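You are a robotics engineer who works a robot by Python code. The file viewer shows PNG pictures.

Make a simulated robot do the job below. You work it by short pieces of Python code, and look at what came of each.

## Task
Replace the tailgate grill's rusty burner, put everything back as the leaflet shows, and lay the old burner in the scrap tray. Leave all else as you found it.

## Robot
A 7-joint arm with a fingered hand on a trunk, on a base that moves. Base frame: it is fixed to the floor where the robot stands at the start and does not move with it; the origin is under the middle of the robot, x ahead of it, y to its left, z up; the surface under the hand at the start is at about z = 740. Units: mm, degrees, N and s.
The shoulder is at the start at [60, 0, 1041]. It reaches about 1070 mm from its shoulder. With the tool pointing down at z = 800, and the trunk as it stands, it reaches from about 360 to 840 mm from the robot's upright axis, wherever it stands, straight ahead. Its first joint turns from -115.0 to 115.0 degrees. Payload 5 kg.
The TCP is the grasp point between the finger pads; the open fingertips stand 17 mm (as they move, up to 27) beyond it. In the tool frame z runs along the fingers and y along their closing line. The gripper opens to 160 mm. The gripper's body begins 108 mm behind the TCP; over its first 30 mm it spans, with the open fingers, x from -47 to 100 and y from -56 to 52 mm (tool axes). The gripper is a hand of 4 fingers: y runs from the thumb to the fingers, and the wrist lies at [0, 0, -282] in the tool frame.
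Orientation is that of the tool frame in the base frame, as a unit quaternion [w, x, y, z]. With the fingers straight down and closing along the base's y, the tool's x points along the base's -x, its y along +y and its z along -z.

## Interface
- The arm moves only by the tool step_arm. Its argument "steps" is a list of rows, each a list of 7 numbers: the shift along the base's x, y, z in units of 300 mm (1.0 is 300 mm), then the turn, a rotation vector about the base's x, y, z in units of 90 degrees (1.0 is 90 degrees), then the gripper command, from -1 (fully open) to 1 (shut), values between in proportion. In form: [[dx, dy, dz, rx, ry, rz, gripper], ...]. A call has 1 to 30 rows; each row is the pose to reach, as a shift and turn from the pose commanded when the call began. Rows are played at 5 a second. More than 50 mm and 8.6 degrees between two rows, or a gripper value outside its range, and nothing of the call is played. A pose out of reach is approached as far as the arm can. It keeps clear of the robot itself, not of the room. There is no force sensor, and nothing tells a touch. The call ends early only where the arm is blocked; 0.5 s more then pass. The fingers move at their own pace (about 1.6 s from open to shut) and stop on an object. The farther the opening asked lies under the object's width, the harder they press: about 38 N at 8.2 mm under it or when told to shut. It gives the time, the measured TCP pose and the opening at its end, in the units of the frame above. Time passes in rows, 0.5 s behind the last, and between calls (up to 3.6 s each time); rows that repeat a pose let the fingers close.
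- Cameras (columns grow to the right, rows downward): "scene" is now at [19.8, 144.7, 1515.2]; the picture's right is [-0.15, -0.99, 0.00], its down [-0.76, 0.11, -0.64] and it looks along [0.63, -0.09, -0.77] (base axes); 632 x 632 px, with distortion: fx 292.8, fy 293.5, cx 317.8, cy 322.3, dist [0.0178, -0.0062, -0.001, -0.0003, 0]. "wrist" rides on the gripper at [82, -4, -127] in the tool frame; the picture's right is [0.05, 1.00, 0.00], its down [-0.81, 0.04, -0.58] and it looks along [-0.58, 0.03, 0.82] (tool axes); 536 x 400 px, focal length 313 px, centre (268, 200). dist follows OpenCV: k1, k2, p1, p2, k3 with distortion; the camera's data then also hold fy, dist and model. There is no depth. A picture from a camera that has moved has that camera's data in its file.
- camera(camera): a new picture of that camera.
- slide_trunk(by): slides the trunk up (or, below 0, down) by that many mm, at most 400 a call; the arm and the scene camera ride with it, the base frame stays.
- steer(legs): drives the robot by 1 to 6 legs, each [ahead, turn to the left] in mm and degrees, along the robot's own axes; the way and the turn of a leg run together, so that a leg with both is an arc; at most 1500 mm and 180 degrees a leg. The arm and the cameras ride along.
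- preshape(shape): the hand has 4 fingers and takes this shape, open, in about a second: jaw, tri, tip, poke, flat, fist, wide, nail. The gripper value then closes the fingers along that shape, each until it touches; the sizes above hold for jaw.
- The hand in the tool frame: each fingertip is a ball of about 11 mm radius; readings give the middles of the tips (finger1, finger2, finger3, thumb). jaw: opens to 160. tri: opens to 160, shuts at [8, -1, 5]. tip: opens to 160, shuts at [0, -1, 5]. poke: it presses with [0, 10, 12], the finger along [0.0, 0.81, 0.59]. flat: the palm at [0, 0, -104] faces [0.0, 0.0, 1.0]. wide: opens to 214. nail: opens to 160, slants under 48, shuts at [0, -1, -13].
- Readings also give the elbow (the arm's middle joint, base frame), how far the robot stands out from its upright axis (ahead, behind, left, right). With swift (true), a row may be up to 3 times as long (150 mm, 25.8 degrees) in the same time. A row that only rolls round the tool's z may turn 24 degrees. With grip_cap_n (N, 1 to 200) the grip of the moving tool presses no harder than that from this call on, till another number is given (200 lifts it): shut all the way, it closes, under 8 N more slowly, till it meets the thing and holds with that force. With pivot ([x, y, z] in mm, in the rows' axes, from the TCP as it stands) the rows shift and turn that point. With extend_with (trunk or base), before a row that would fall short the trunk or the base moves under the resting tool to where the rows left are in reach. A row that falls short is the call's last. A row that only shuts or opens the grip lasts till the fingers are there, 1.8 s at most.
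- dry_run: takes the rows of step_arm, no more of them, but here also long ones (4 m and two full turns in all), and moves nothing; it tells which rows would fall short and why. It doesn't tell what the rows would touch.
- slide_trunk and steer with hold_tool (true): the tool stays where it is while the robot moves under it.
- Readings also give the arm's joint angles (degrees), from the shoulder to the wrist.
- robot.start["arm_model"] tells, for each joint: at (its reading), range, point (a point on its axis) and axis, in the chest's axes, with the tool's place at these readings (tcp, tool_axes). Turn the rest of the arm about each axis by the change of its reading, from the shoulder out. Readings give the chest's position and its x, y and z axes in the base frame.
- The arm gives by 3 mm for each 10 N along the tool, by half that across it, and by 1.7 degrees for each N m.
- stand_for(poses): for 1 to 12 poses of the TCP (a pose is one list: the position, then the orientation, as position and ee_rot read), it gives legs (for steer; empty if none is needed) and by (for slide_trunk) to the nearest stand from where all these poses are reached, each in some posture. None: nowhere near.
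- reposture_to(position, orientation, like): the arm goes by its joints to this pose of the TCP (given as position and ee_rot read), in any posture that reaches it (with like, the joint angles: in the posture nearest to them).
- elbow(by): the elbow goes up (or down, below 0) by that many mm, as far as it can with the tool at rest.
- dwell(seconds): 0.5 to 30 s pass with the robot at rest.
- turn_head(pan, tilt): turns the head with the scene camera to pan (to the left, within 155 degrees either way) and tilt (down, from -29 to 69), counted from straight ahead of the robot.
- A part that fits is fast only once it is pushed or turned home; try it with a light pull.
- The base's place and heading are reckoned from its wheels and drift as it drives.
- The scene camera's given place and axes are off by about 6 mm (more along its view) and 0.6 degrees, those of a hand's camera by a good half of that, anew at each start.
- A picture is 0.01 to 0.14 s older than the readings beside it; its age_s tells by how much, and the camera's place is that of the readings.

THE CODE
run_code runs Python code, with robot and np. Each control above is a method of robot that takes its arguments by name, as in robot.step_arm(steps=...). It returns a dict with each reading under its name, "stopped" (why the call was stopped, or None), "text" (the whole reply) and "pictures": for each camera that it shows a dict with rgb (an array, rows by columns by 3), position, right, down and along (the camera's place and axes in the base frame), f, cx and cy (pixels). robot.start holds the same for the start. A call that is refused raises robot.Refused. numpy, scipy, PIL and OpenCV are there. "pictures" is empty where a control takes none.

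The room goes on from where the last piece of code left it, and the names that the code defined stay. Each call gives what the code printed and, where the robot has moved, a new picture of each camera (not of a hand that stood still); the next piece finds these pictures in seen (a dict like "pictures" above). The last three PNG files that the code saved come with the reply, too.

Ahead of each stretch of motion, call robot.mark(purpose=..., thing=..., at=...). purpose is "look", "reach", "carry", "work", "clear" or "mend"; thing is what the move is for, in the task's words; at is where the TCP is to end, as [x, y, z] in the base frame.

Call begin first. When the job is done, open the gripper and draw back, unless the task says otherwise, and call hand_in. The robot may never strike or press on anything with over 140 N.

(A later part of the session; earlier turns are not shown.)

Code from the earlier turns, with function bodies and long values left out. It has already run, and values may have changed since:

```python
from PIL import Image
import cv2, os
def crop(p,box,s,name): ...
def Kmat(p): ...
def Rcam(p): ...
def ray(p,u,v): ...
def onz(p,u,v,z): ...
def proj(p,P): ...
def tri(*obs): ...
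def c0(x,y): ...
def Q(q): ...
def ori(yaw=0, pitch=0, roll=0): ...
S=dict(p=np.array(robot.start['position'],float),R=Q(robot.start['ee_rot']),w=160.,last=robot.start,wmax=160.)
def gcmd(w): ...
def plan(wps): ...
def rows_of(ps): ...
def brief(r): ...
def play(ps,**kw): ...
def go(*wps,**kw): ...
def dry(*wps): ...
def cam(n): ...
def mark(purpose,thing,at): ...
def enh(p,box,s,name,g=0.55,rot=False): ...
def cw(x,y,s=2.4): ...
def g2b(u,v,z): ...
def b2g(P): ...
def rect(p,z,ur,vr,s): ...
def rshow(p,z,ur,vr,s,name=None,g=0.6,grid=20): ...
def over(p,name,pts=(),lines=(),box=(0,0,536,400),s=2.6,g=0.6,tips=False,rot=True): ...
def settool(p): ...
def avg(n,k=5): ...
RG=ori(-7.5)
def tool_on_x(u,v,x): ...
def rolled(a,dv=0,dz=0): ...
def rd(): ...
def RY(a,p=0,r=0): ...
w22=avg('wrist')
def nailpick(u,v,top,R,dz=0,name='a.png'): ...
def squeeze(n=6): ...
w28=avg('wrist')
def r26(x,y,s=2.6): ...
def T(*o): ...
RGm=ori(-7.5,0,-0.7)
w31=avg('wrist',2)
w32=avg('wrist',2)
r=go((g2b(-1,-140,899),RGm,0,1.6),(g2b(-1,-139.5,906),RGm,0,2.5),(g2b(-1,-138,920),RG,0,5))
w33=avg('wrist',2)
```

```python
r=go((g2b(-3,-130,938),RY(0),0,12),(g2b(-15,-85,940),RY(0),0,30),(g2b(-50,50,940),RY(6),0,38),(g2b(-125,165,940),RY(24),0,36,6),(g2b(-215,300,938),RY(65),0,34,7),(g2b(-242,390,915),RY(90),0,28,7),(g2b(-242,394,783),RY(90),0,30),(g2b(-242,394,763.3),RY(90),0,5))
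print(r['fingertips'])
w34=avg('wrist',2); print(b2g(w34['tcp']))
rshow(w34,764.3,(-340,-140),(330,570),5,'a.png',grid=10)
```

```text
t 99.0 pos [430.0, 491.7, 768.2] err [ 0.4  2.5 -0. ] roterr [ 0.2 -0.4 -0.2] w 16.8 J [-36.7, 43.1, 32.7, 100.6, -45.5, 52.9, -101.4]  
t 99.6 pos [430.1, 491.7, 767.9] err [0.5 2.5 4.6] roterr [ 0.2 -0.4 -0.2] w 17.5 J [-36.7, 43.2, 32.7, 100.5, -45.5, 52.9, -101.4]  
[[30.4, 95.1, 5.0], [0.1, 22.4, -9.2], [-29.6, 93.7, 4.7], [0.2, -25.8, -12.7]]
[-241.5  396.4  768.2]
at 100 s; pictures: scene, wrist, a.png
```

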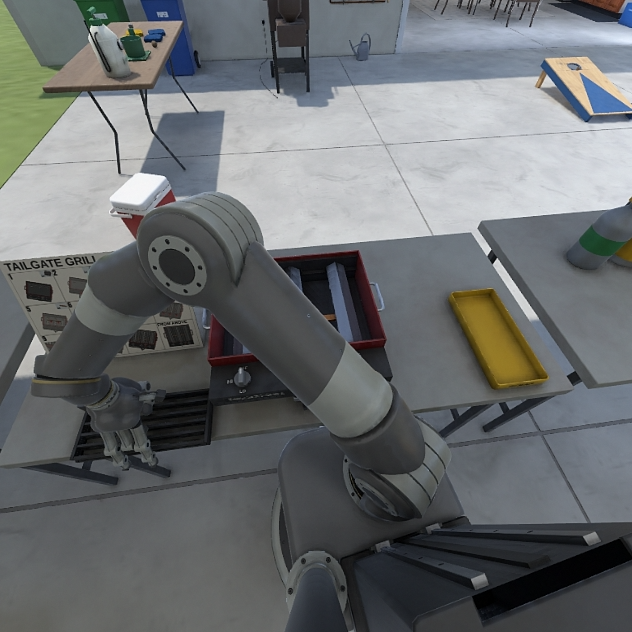

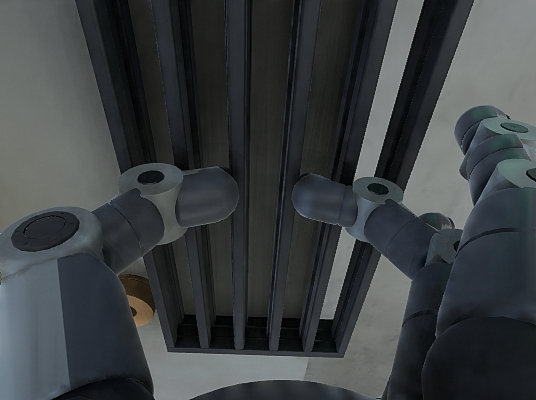

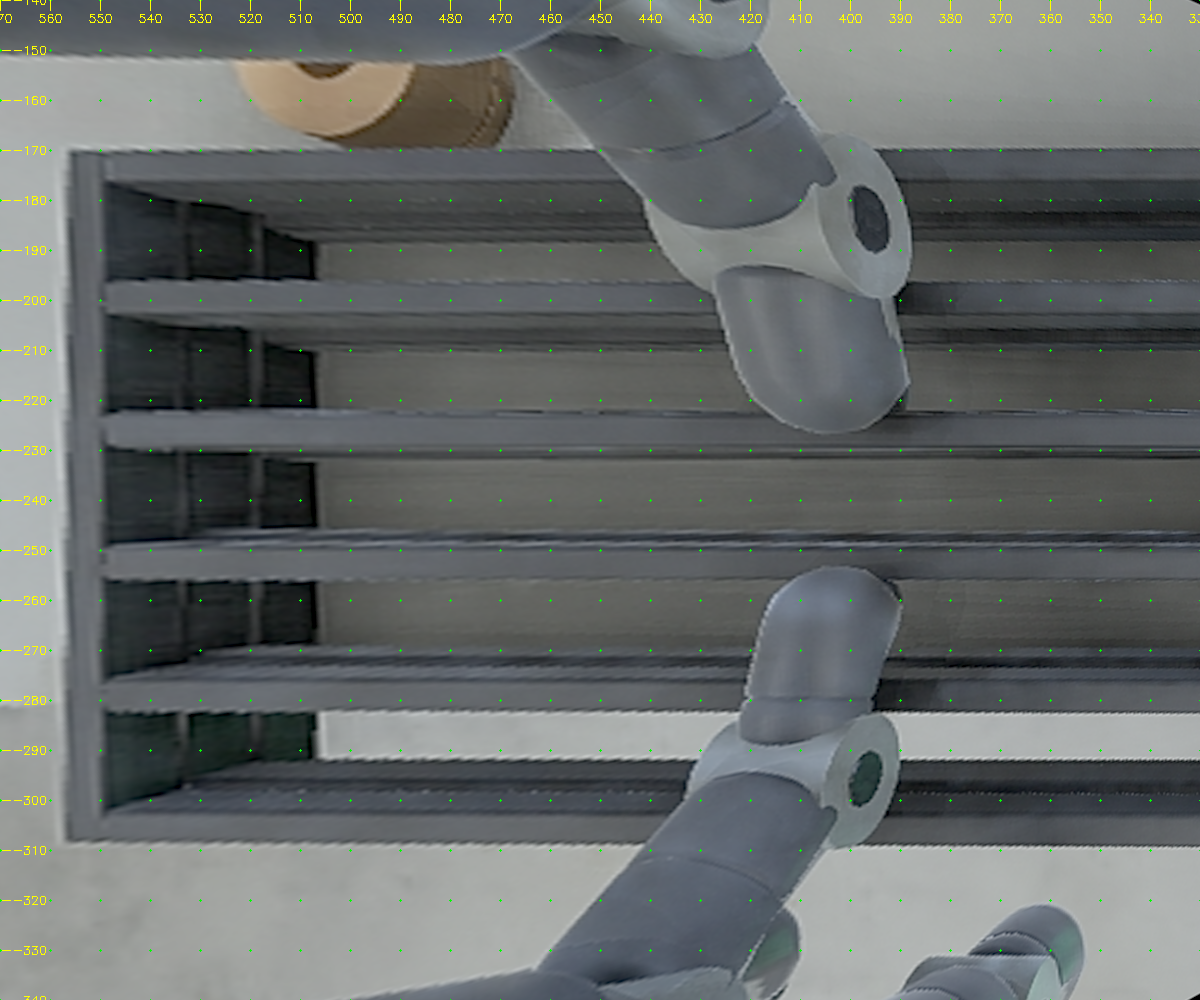

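```python
mark('clear','right grate',g2b(-240,390,840))
r=go((g2b(-242,394,767.5),RY(90),36,4),(None,None,36),(g2b(-242,394,785),RY(90),38,10),(g2b(-238,385,850),RY(87),60,40))
def shape(n):
    r=robot.preshape(shape=n); S['last']=r; S['w']=160.; brief(r); return r
shape('jaw')
mark('reach','middle heat tent',g2b(0,0,848))
r=go((g2b(-200,300,950),RY(60),130,48),(g2b(-60,60,950),RY(0),90,48),(g2b(0,0,905),RG,85,40))
print(r['fingertips'])
w35=avg('wrist'); print(b2g(w35['tcp']))
rshow(w35,850,(-60,170),(-120,120),5,'a.png',grid=10)
```

```text
t 101.5 pos [433.5, 482.4, 849.1] err [ 1.1  2.6 -0.9] roterr [ 0.1 -0.3  0.1] w 56.0 J [-33.1, 34.9, 36.1, 100.5, -42.1, 61.6, -106.2]  
t 102.4 pos [433.5, 482.3, 848.7] err [ 1.1  2.5 -1.3] roterr [ 0.1 -0.2  0.1] w 160.2 J [-33.2, 35.0, 36.0, 100.3, -42.1, 61.8, -106.3]  
t 105.9 pos [620.0, 67.8, 906.5] err [1.9 0.8 1.5] roterr [-0.2  0.4 -0.1] w 77.6 J [3.5, 15.1, 13.5, 114.4, -20.9, 60.2, -86.1]  
[[30.0, 50.2, 5.7], [0.3, 50.3, 6.0], [-30.4, 49.9, 6.0], [-0.6, -50.8, 3.9]]
[  2.3   0.2 906.1]
at 106 s; pictures: scene, wrist, a.png
```

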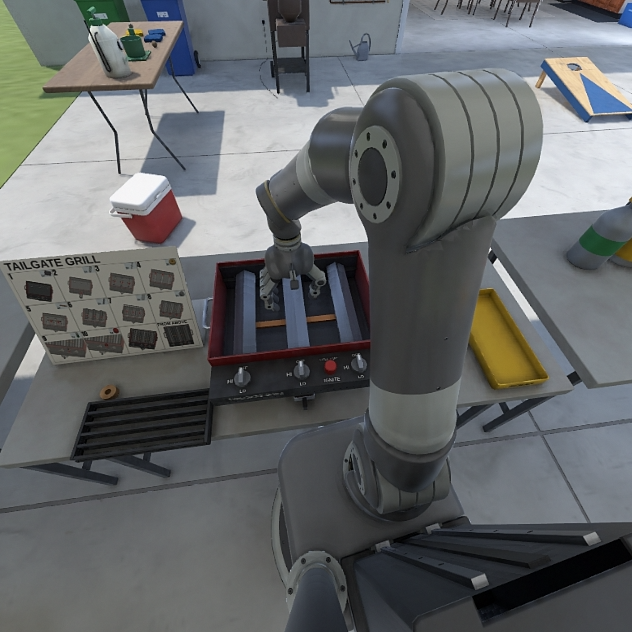

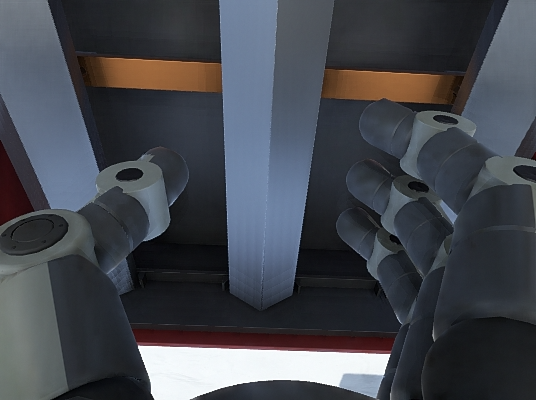

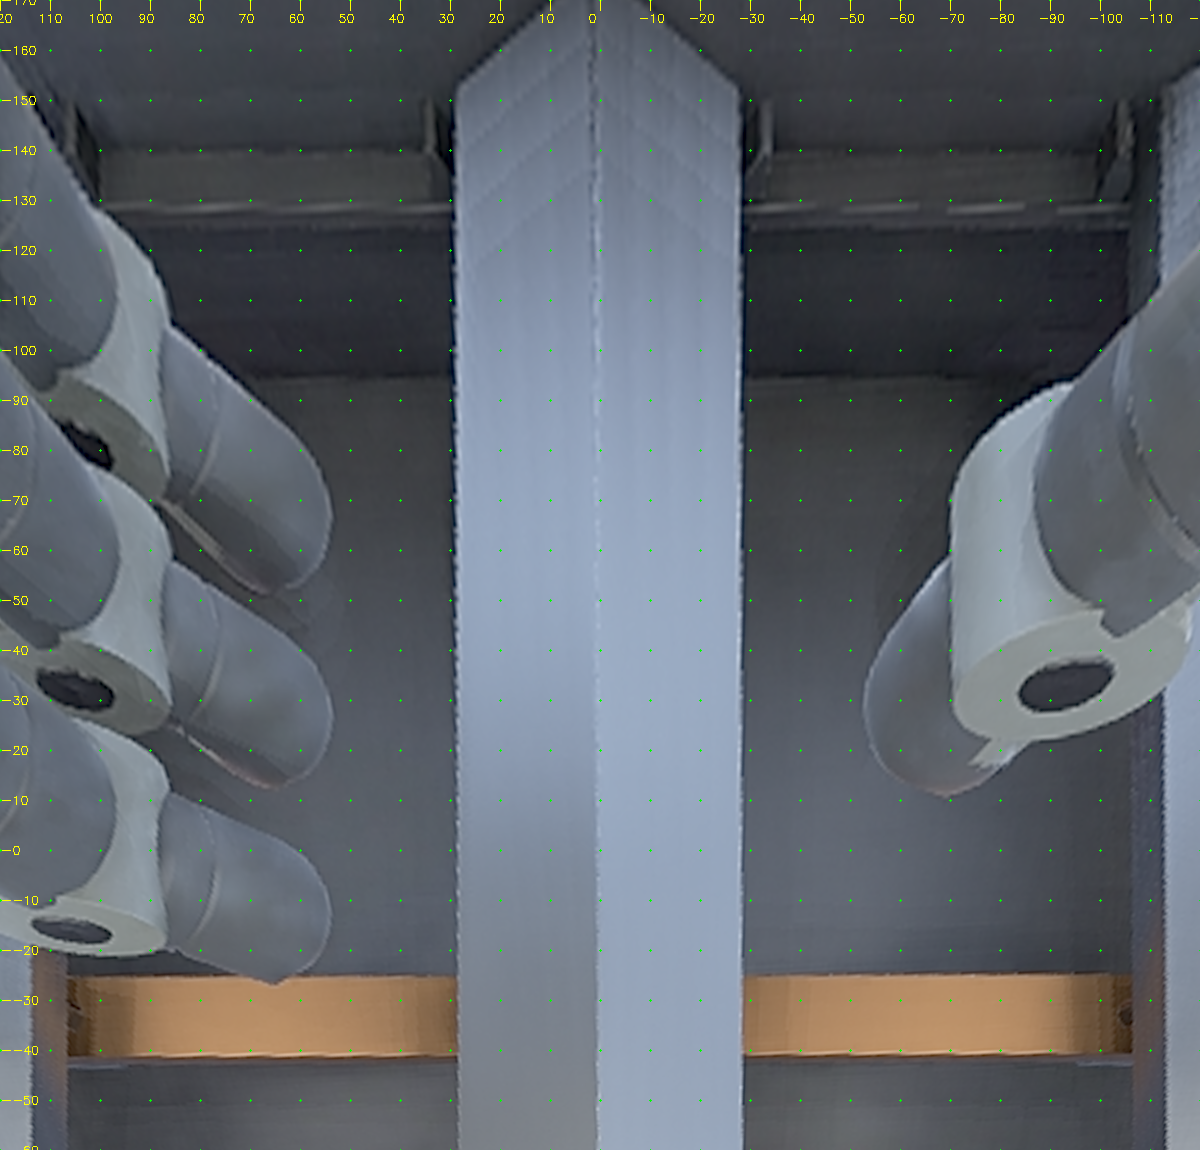

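```python
def edges_u(p,z,v0,v1,ur=(-90,30)):
    a,us,vs=rect(p,z,ur,(v0,v1),5); c=(a[...,0]-a[...,2]).mean(1); m=c>c.max()/2+np.median(c)/2; return us[m].max().round(1),us[m].min().round(1)
for z in (815,820,825,830,835):
    print(z,[edges_u(p,z,50,70) for p in (w35,w28,w22)],[edges_u(p,z,-60,-45) for p in (w35,w28)])
print(b2g(w35['position']),b2g(w28['position']),b2g(w22['position']))
```

```text
815 [(np.float64(-15.2), np.float64(-34.0)), (np.float64(-13.8), np.float64(-33.0)), (np.float64(-14.0), np.float64(-33.0))] [(np.float64(-15.0), np.float64(-33.8)), (np.float64(-13.4), np.float64(-32.6))]
820 [(np.float64(-16.6), np.float64(-35.0)), (np.float64(-16.2), np.float64(-35.0)), (np.float64(-16.6), np.float64(-35.2))] [(np.float64(-16.4), np.float64(-34.8)), (np.float64(-15.8), np.float64(-34.6))]
825 [(np.float64(-18.2), np.float64(-36.2)), (np.float64(-18.8), np.float64(-37.2)), (np.float64(-19.0), np.float64(-37.2))] [(np.float64(-17.8), np.float64(-35.8)), (np.float64(-18.4), np.float64(-36.8))]
830 [(np.float64(-19.6), np.float64(-37.2)), (np.float64(-21.2), np.float64(-39.2)), (np.float64(-21.4), np.float64(-39.2))] [(np.float64(-19.4), np.float64(-36.8)), (np.float64(-20.8), np.float64(-38.8))]
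835 [(np.float64(-21.2), np.float64(-38.2)), (np.float64(-23.6), np.float64(-41.4)), (np.float64(-23.8), np.float64(-41.4))] [(np.float64(-20.8), np.float64(-37.8)), (np.float64(-23.4), np.float64(-41.0))]
[ -79.1   -3.7 1033.2] [-143.5   -2.6 1077.1] [-142.1   86.8 1078. ]
at 106 s; pictures: none, as the robot has not moved
```

```python
r=go((g2b(-1,0.5,875),RG,80,20),(g2b(-1,0.5,860.5),RG,78,8))
r=go((None,None,40),(None,None,40),(None,None,40),(None,None,40),grip_cap_n=15)
print(r['fingertips'])
w36=avg('wrist',2); print(b2g(w36['tcp']))
mark('carry','middle heat tent',g2b(-110,-320,760))
r=go((g2b(-1,0.5,868),RG,40,3),(g2b(-1,0.5,878),RG,40,5))
print(r['fingertips'])
w37=avg('wrist',2); print(b2g(w37['tcp']))
over(w36,'a.png',s=2.2,g=0.55); over(w37,'b.png',s=2.2,g=0.55)
```

```text
t 107.2 pos [618.2, 69.8, 858.5] err [ 1.   2.2 -2. ] roterr [-0.3  0.3  0. ] w 77.4 J [2.6, 19.1, 13.1, 116.9, -20.3, 52.3, -81.9]  
t 108.8 pos [618.1, 70.1, 858.6] err [ 0.9  2.5 -1.9] roterr [-0.2  0.2  0. ] w 51.9 J [2.7, 19.1, 13.1, 117.0, -20.2, 52.2, -82.0]  
[[29.7, 35.9, 5.5], [0.5, 36.3, 6.0], [-30.2, 36.7, 5.9], [0.4, -37.8, 4.0]]
[  0.    2.3 860.1]
t 110.2 pos [616.9, 70.3, 879.3] err [-0.3  2.7  1.3] roterr [-0.4  0.1  0. ] w 51.8 J [2.9, 17.1, 13.4, 116.4, -20.5, 55.1, -83.3]  
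[[29.7, 35.9, 5.5], [-0.4, 36.8, 7.1], [-30.2, 36.7, 5.9], [0.4, -37.8, 4.0]]
[ -0.8   1.4 878.8]
at 110 s; pictures: scene, wrist, a.png, b.png
```

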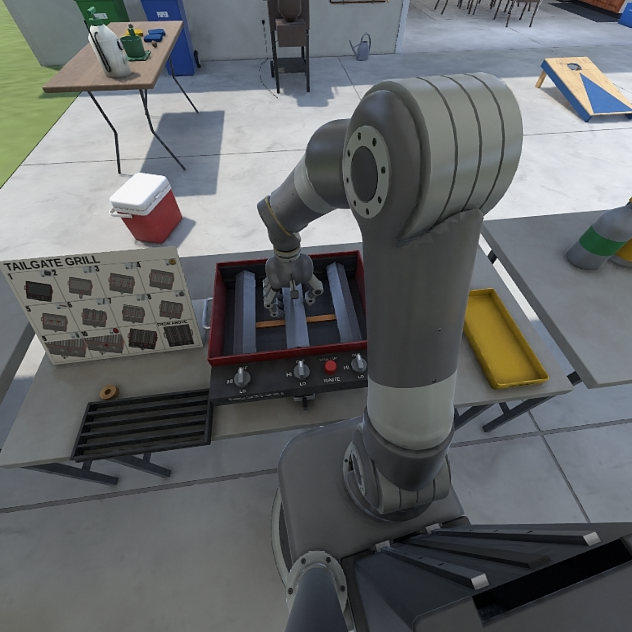

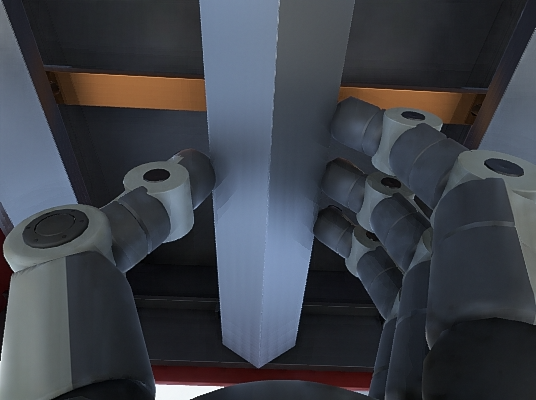

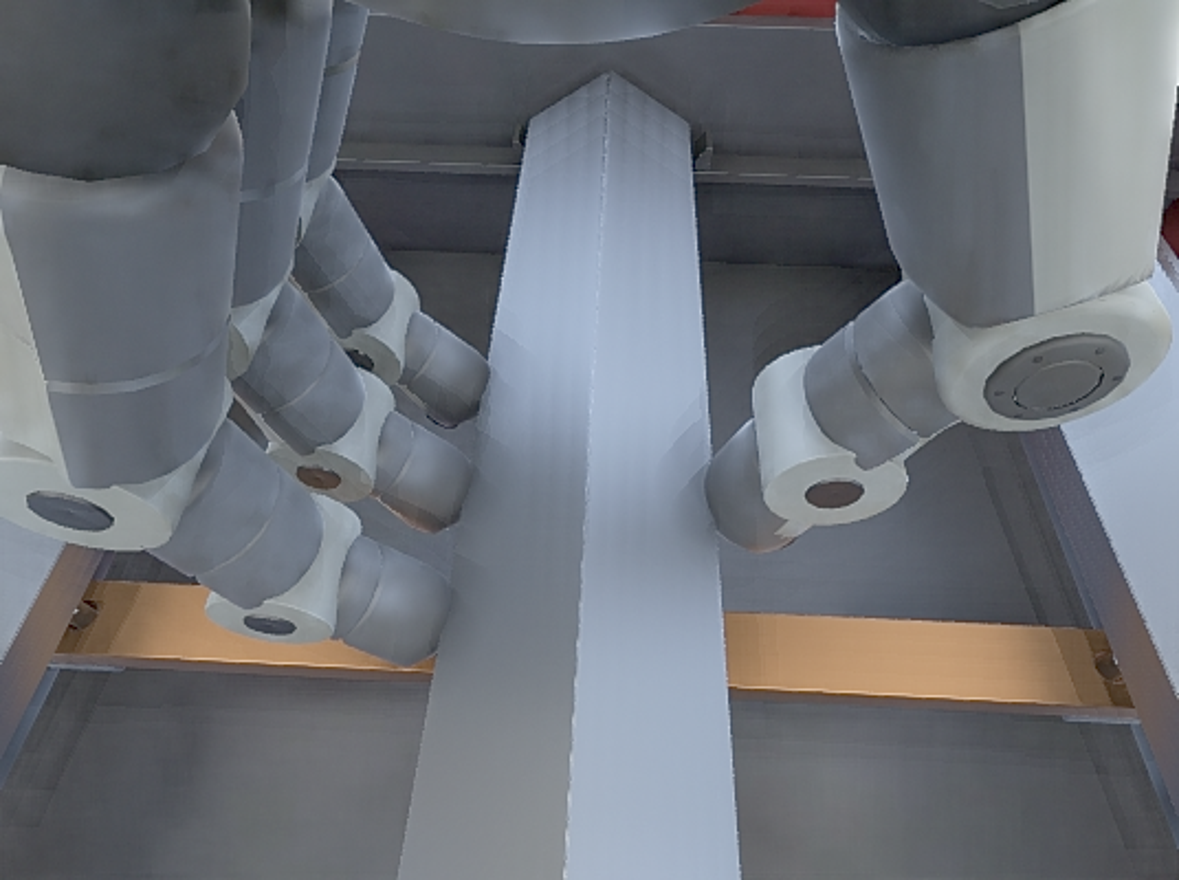

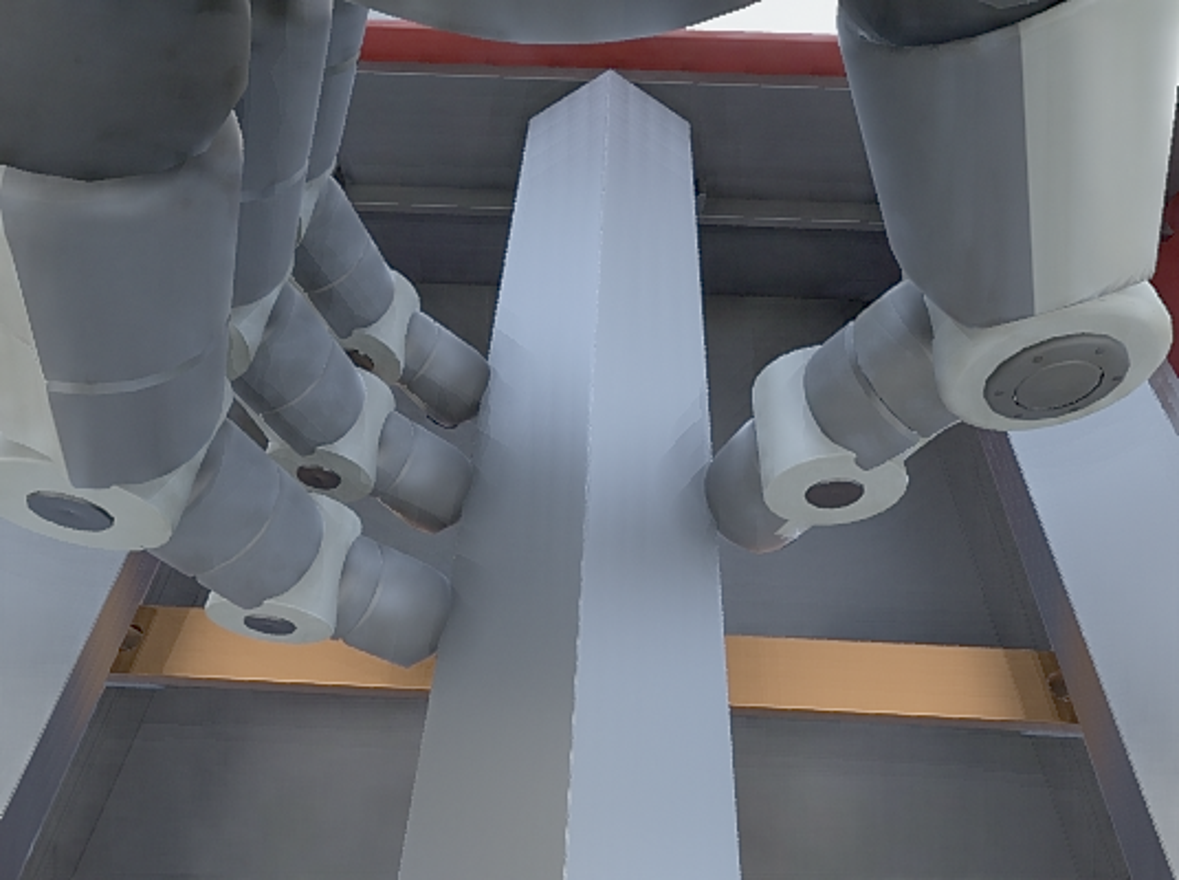

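```python
dry((g2b(-1,0,935),RG),(g2b(-60,-425,935),RG),(g2b(-60,-425,760),RG))
r=go((g2b(-1,0.5,905),RG,40,6),(g2b(-1,0,930),RG,40,14),(g2b(-5,-40,942),RG,40,30),(g2b(-50,-340,940),RG,40,45),(g2b(-60,-415,890),RG,40,45),(g2b(-60,-425,780),RG,40,38),(g2b(-60,-425,763),RG,40,7))
print(r['fingertips'])
w38=avg('wrist',2); print(b2g(w38['tcp']))
over(w38,'a.png',s=2.2,g=0.7)
```

```text
every row is in reach
fingertips at the last pose, as now bent (base frame): [[478.0, -305.0, 754.0], [508.0, -309.0, 753.0], [538.0, -312.0, 754.0], [498.0, -382.0, 756.0]]
t 115.4 pos [503.6, -345.0, 762.9] err [ 0.5  1.5 -0.1] roterr [-0.4  0.3  0. ] w 51.8 J [40.6, 31.5, -5.1, 115.0, -6.0, 39.0, -140.9]  
[[29.7, 35.9, 5.5], [-0.4, 36.8, 7.1], [-29.8, 36.4, 5.4], [0.4, -37.8, 4.0]]
[ -59.7 -424.8  763.5]
at 115 s; pictures: scene, wrist, a.png
```

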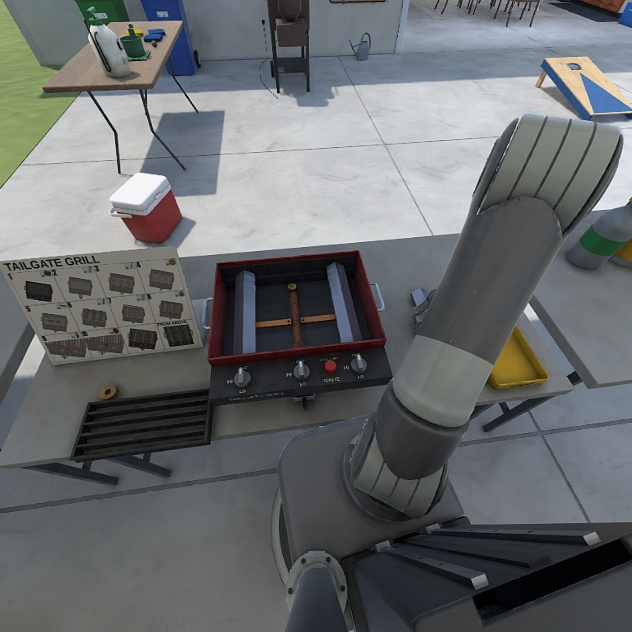

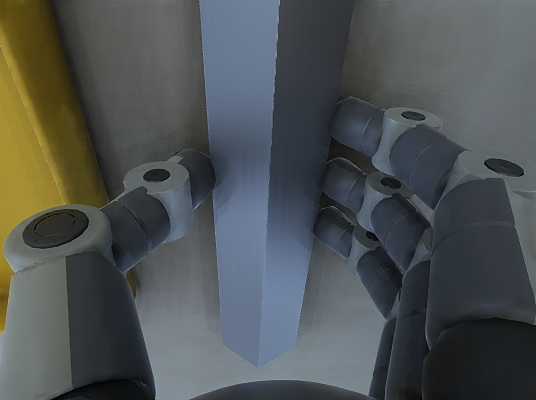

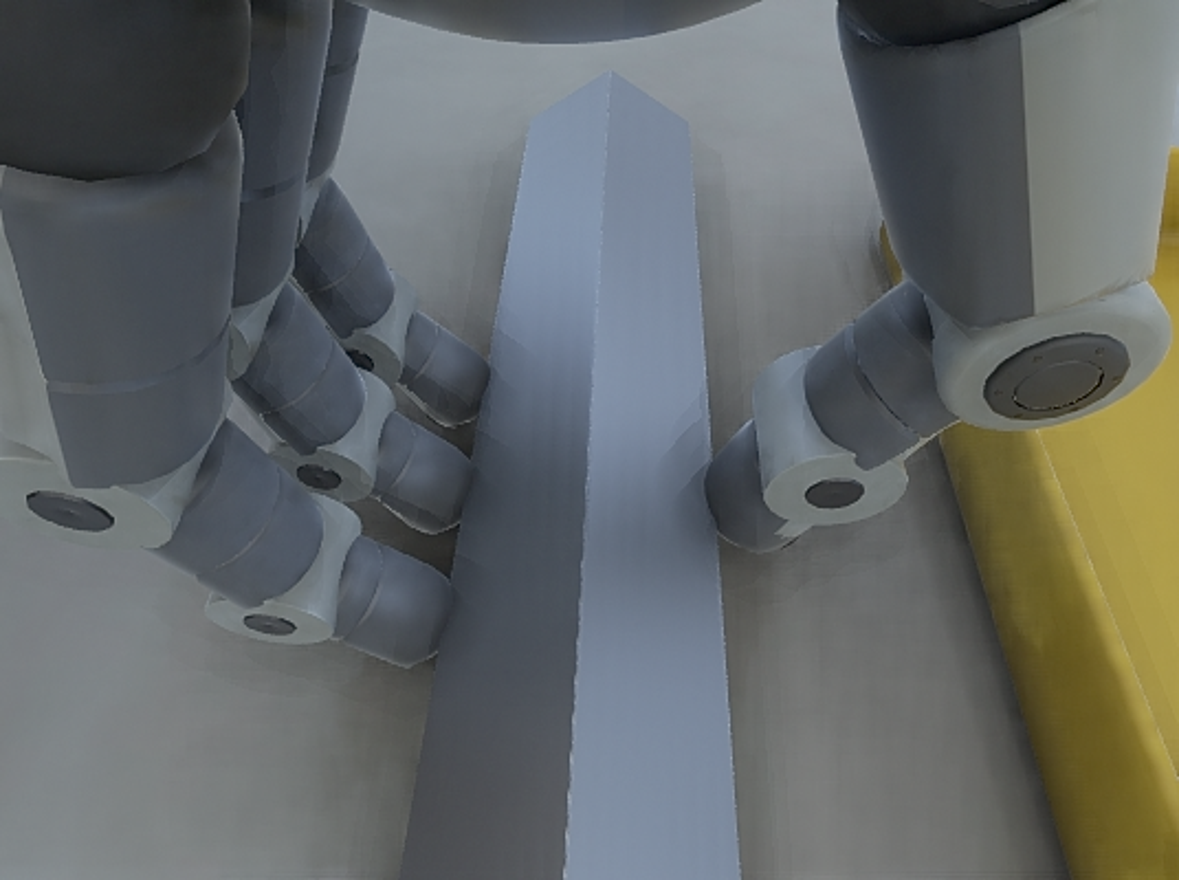

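```python
s38=avg('scene'); enh(s38,(205,245,395,385),7.5,'c.png',0.6)
r=go((g2b(-60,-425,757),RG,40,3))
print(r['fingertips'])
w39=avg('wrist',2); print(b2g(w39['tcp']))
mark('clear','middle heat tent',g2b(-60,-425,820))
r=go((g2b(-60,-425,759),RG,72),(None,None,72),(g2b(-60,-425,790),RG,75,16),(g2b(-55,-410,850),RG,75,40))
w40=avg('wrist',2); print(b2g(w40['tcp']))
over(w39,'a.png',s=2.2,g=0.7); rshow(w40,753,(-160,120),(-560,-300),4,'b.png',grid=10)
```

```text
t 116.1 pos [503.6, -346.6, 759.1] err [ 0.5 -0.1  2.1] roterr [-0.3  0.3 -0.1] w 51.8 J [40.8, 32.1, -4.9, 114.9, -5.7, 38.4, -140.9]  
[[29.7, 35.9, 5.5], [-0.9, 35.9, 6.1], [-29.8, 36.4, 5.4], [0.4, -37.8, 4.0]]
[ -59.4 -424.3  758.8]
t 117.8 pos [510.4, -332.6, 851.2] err [ 0.3 -0.3  1.2] roterr [-0.3  0.3 -0.1] w 73.4 J [37.3, 21.6, -7.0, 114.1, -10.3, 51.7, -142.3]  
[ -54.2 -411.9  851.5]
at 118 s; pictures: scene, wrist, c.png, a.png, b.png
```

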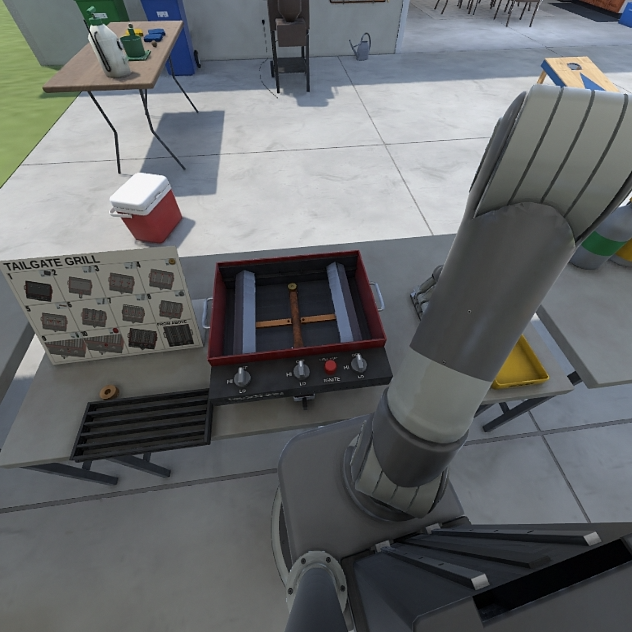

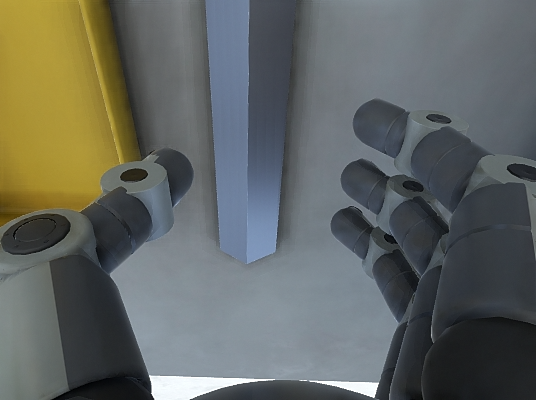

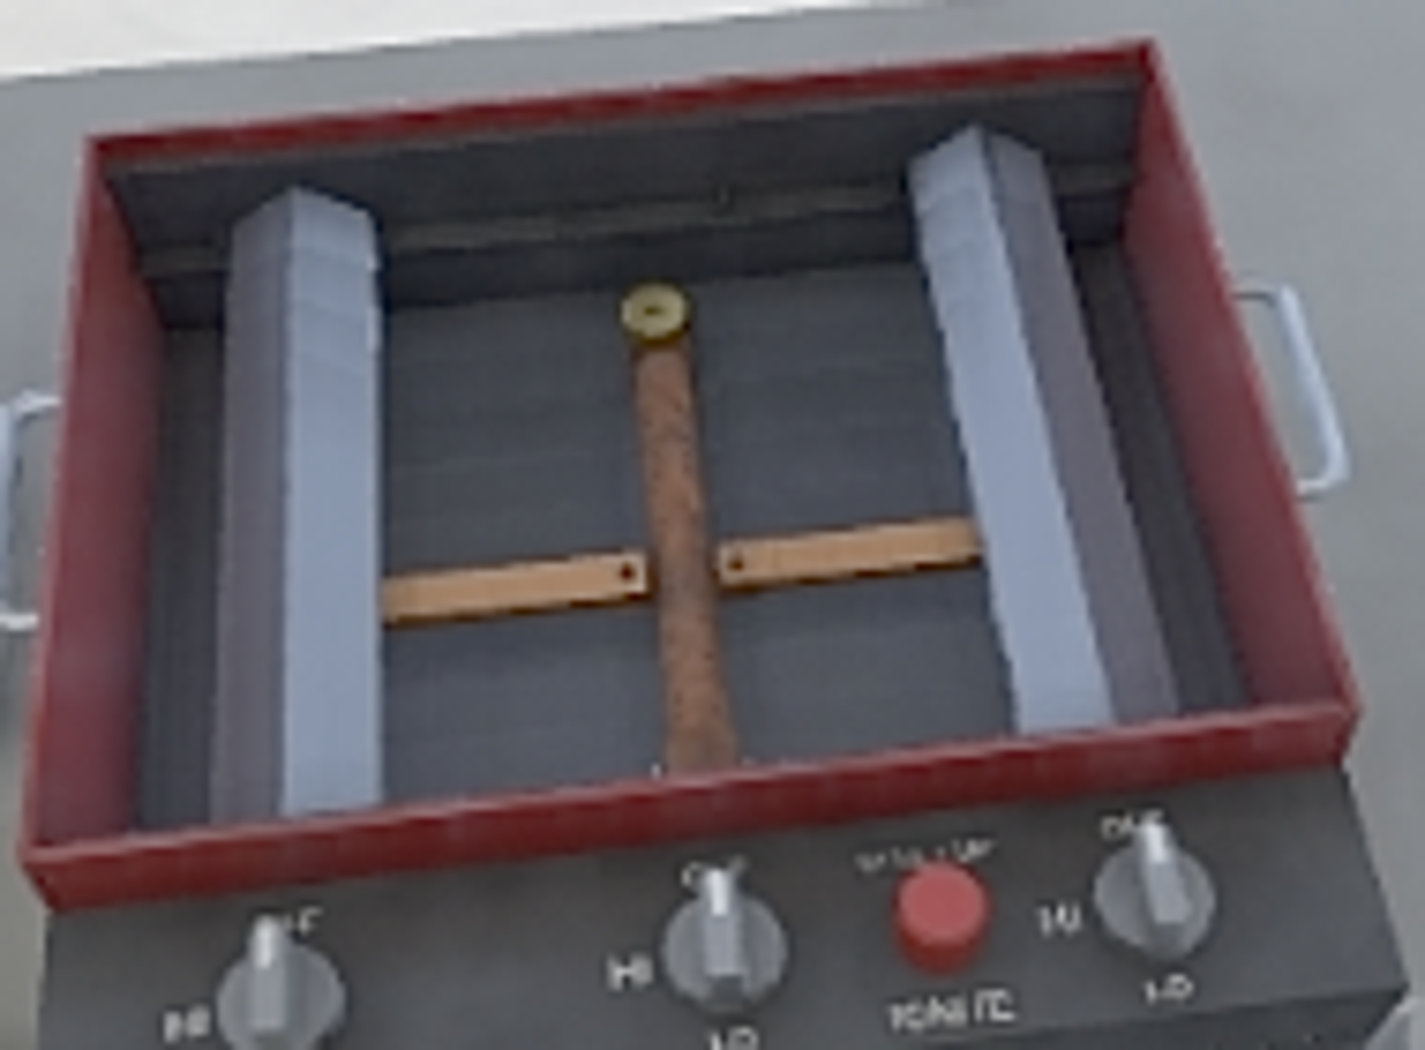

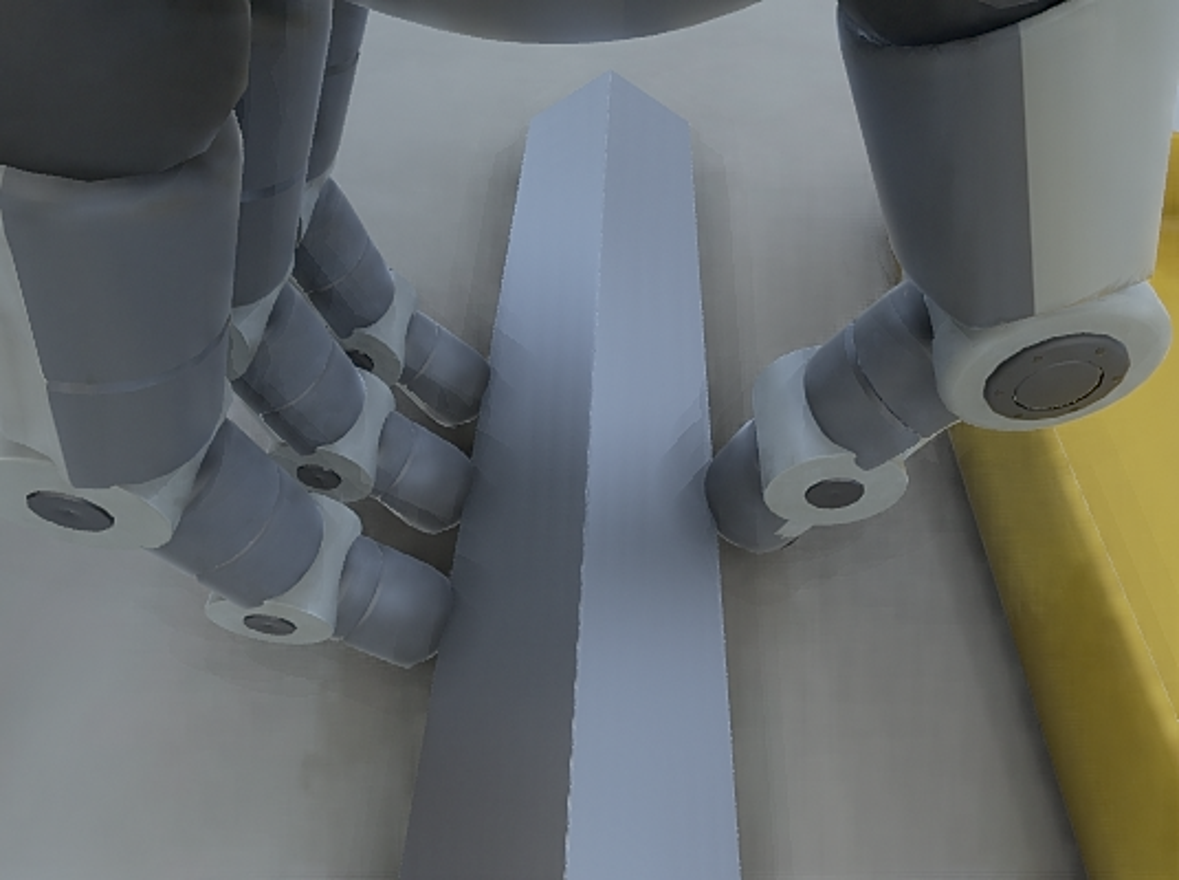

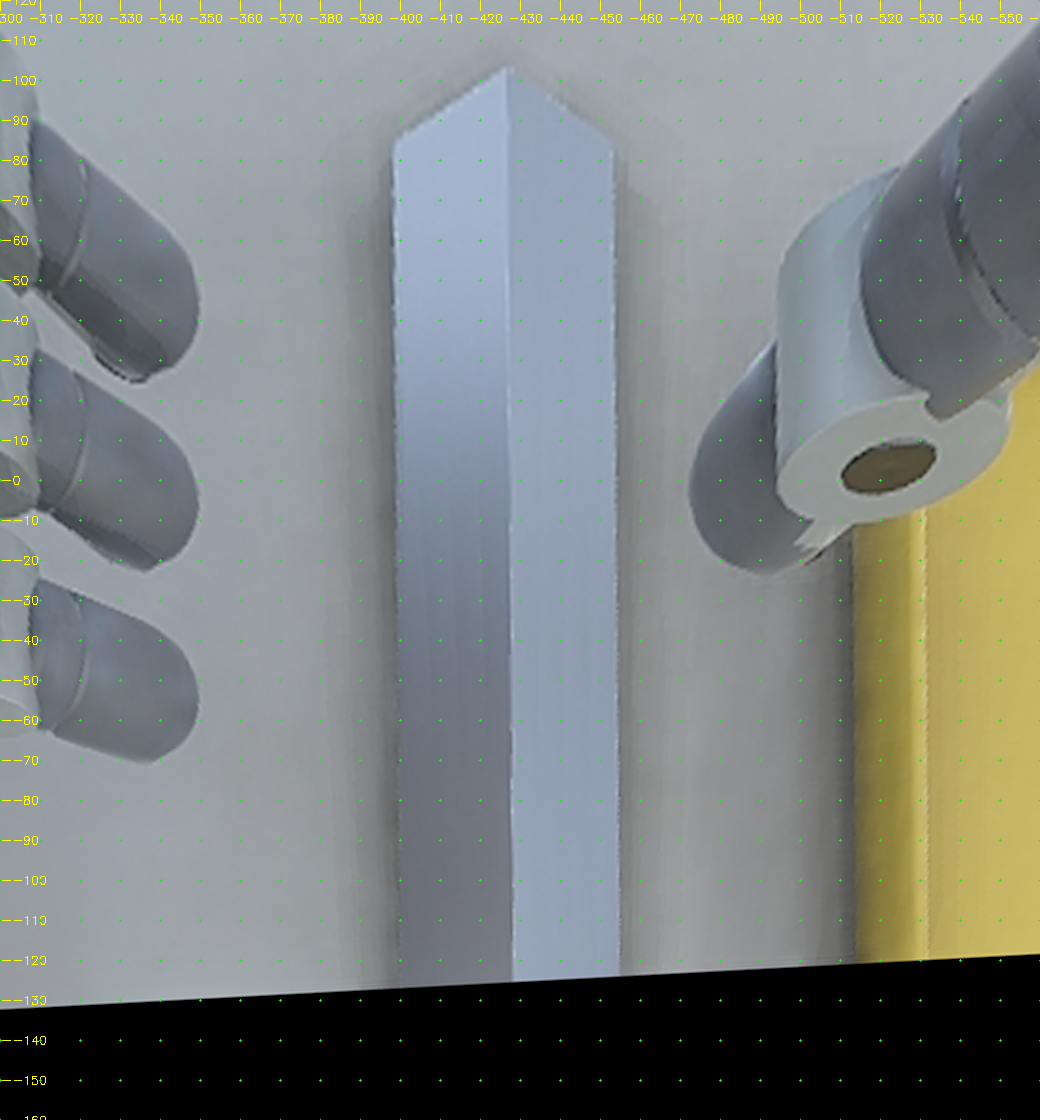

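```python
shape('tip')
mark('reach','right crossover',g2b(-26,-63,826))
r=go((g2b(-45,-340,940),RG,140,48),(g2b(-20,-100,945),RG,90,48),(g2b(-10,-10,935),RG,70,48))
w41=avg('wrist'); print(b2g(w41['tcp']))
r=go((g2b(-26,-45,925),RY(-60),45,48),(g2b(-26,-58,890),RY(-90),40,48))
print(r['fingertips'])
w42=avg('wrist'); print(b2g(w42['tcp']))
over(w41,'a.png',s=2.6,g=0.55); over(w42,'b.png',s=2.6,g=0.55)
```

```text
t 118.7 pos [510.1, -332.5, 850.8] err [ 0.  -0.2  0.8] roterr [-0.2  0.1 -0.1] w 159.8 J [37.4, 21.7, -7.0, 114.0, -10.3, 51.9, -142.4]  
t 121.5 pos [604.3, 58.9, 933.6] err [-2.6  0.5 -1.4] roterr [-0.3  0.3 -0.1] w 70.8 J [3.5, 10.6, 12.2, 115.5, -20.3, 63.8, -89.5]  
[-10.3 -11.5 933.7]
t 124.4 pos [585.5, 14.4, 888.9] err [ 0.7  1.5 -1.1] roterr [ 0.1  0.2 -0. ] w 39.4 J [-0.8, 11.1, 1.2, 122.4, -14.6, 54.5, -4.7]  
[[29.9, 124.4, -15.0], [-0.2, 30.5, 7.2], [-29.9, 118.7, -9.9], [0.0, -32.7, 3.9]]
[-25.  -57.  888.9]
at 124 s; pictures: scene, wrist, a.png, b.png
```

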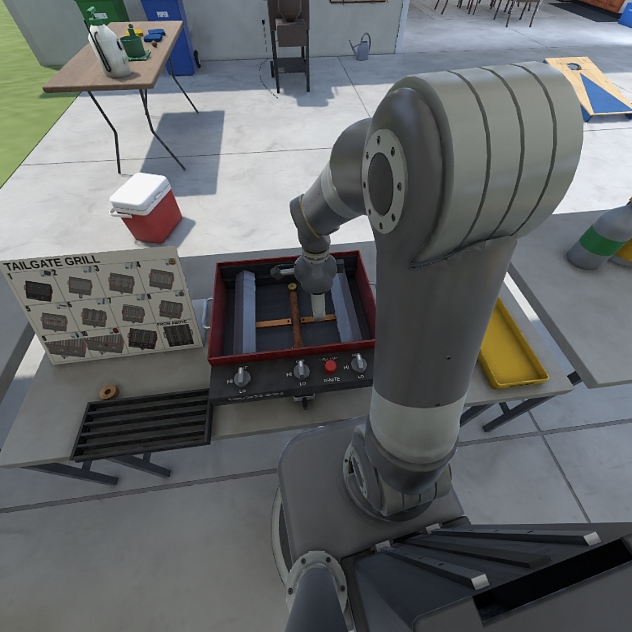

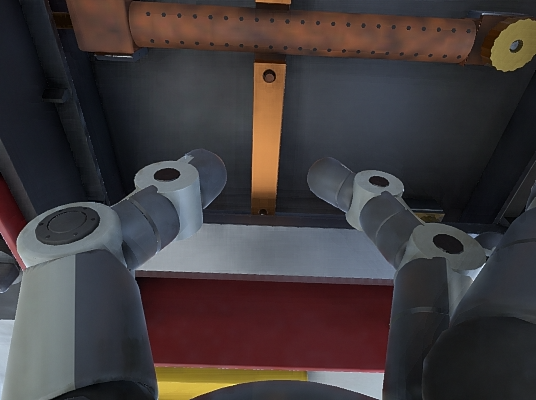

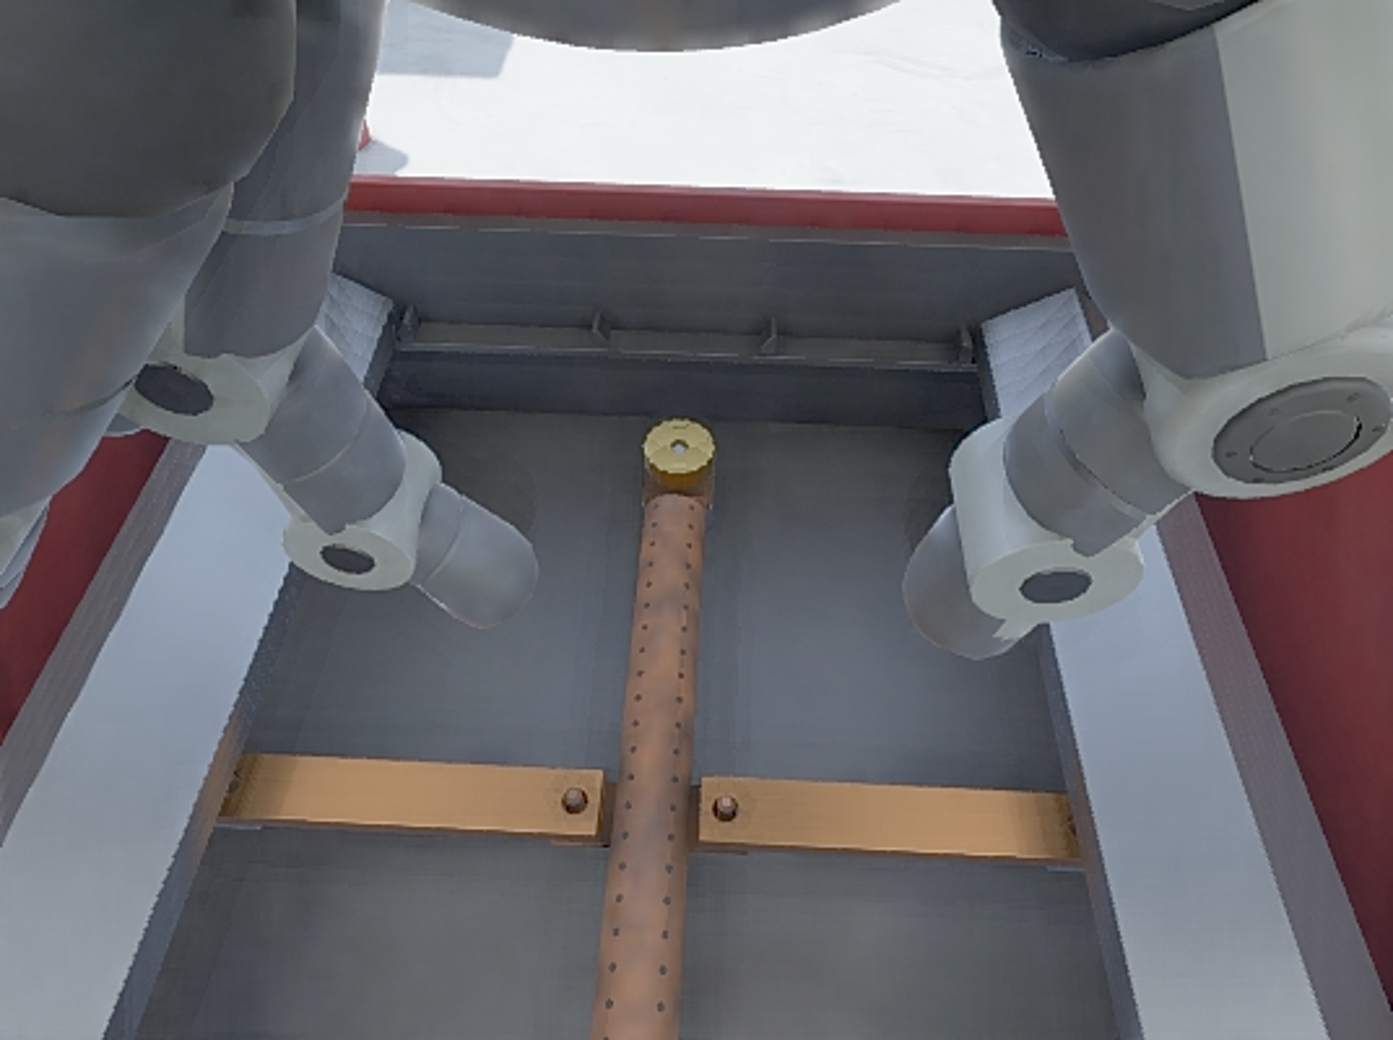

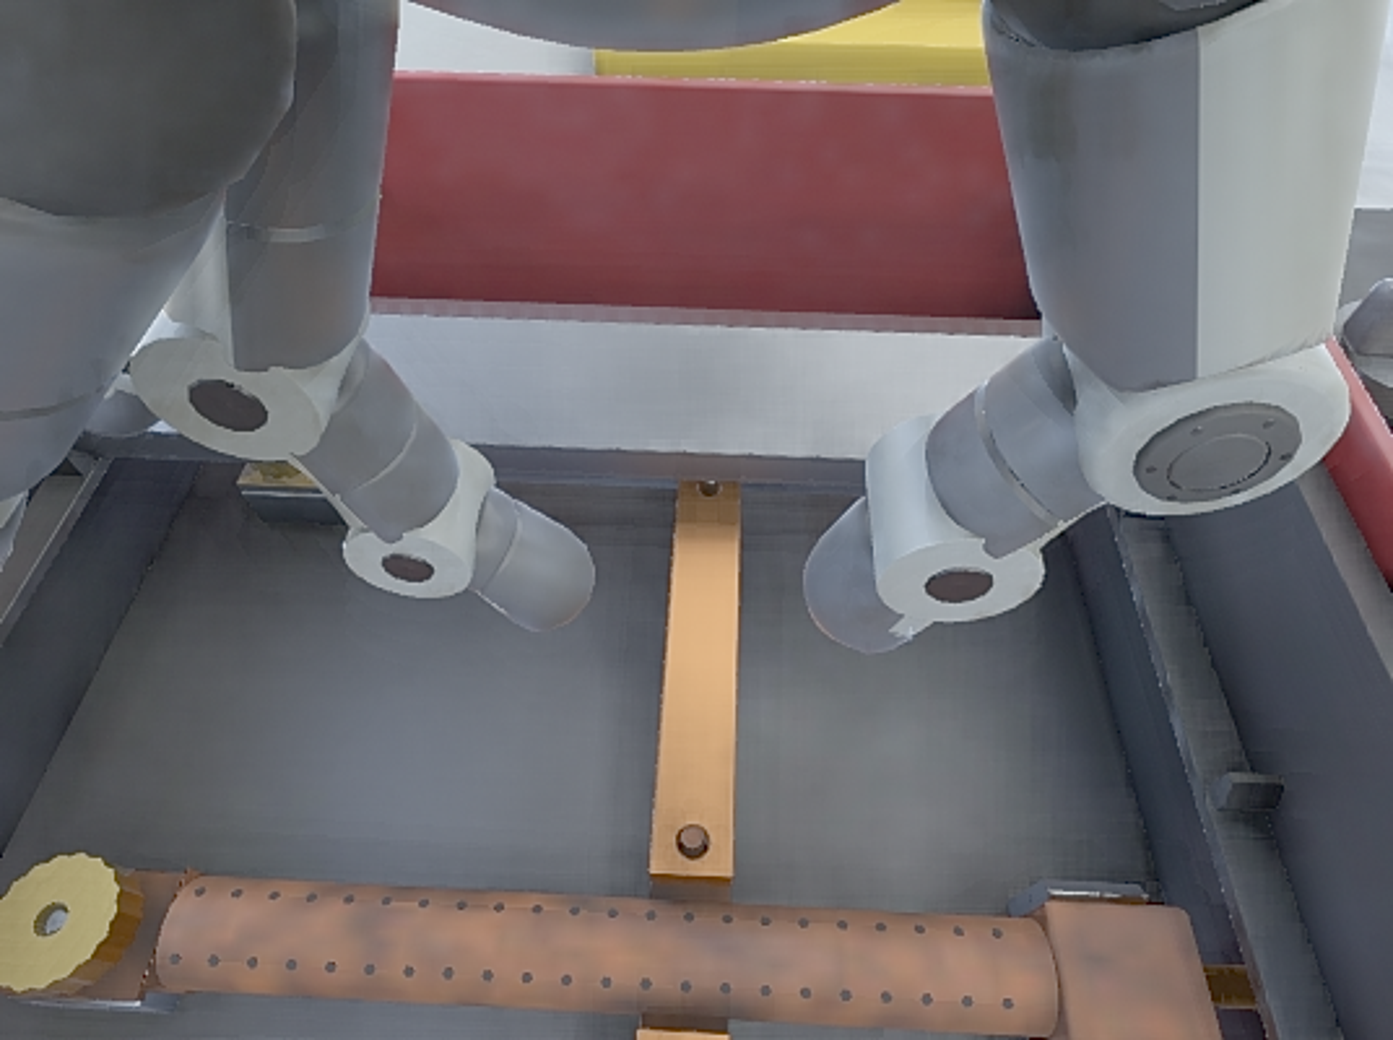

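```python
def zoom(p,box,s,name,g=0.6,step=10):
    # unrotated zoom with pixel ticks
    a=(np.clip(p['rgb']/255,0,1)**g*255).astype(np.uint8)
    a=np.array(Image.fromarray(a).crop(box).resize((int((box[2]-box[0])*s),int((box[3]-box[1])*s)),Image.BICUBIC))
    for u in range(-(-box[0]//step)*step,box[2],step):
        x=int((u-box[0]+0.5)*s); cv2.line(a,(x,0),(x,8),(0,255,0),1); cv2.putText(a,str(u),(x-12,20),0,0.38,(0,255,0),1)
    for v in range(-(-box[1]//step)*step,box[3],step):
        y=int((v-box[1]+0.5)*s); cv2.line(a,(0,y),(8,y),(0,255,0),1); cv2.putText(a,str(v),(10,y+4),0,0.38,(0,255,0),1)
    if name: Image.fromarray(a).save(name)
    return a
zoom(w42,(20,0,180,110),9,'a.png')
zoom(w42,(400,0,536,100),10,'b.png')
rshow(w42,821.5,(-160,140),(-135,40),4.6,'c.png',grid=10)
def R26(x,y): return (536-(x+0.5)/2.6-0.5,400-(y+0.5)/2.6-0.5)
print('nut top',T((w41,*R26(679,446)),(w42,*R26(51,919))))
print('pin R top',T((w41,*R26(726,801)),(w42,*R26(692,838))))
print('corner',T((w41,*R26(701,776)),(w42,*R26(650,874))),T((w41,*R26(699,842)),(w42,*R26(732,877))))
```

```text
nut top (array([117. ,   0.1, 812.4]), [0.1, 0.1])
pin R top (array([-26.4, -21.1, 830.8]), [0.7, 0.7])
corner (array([-17.7, -14.1, 825.2]), [0.3, 0.3]) (array([-35.7, -14.5, 824.7]), [0.2, 0.2])
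at 124 s; pictures: a.png, b.png, c.png
```

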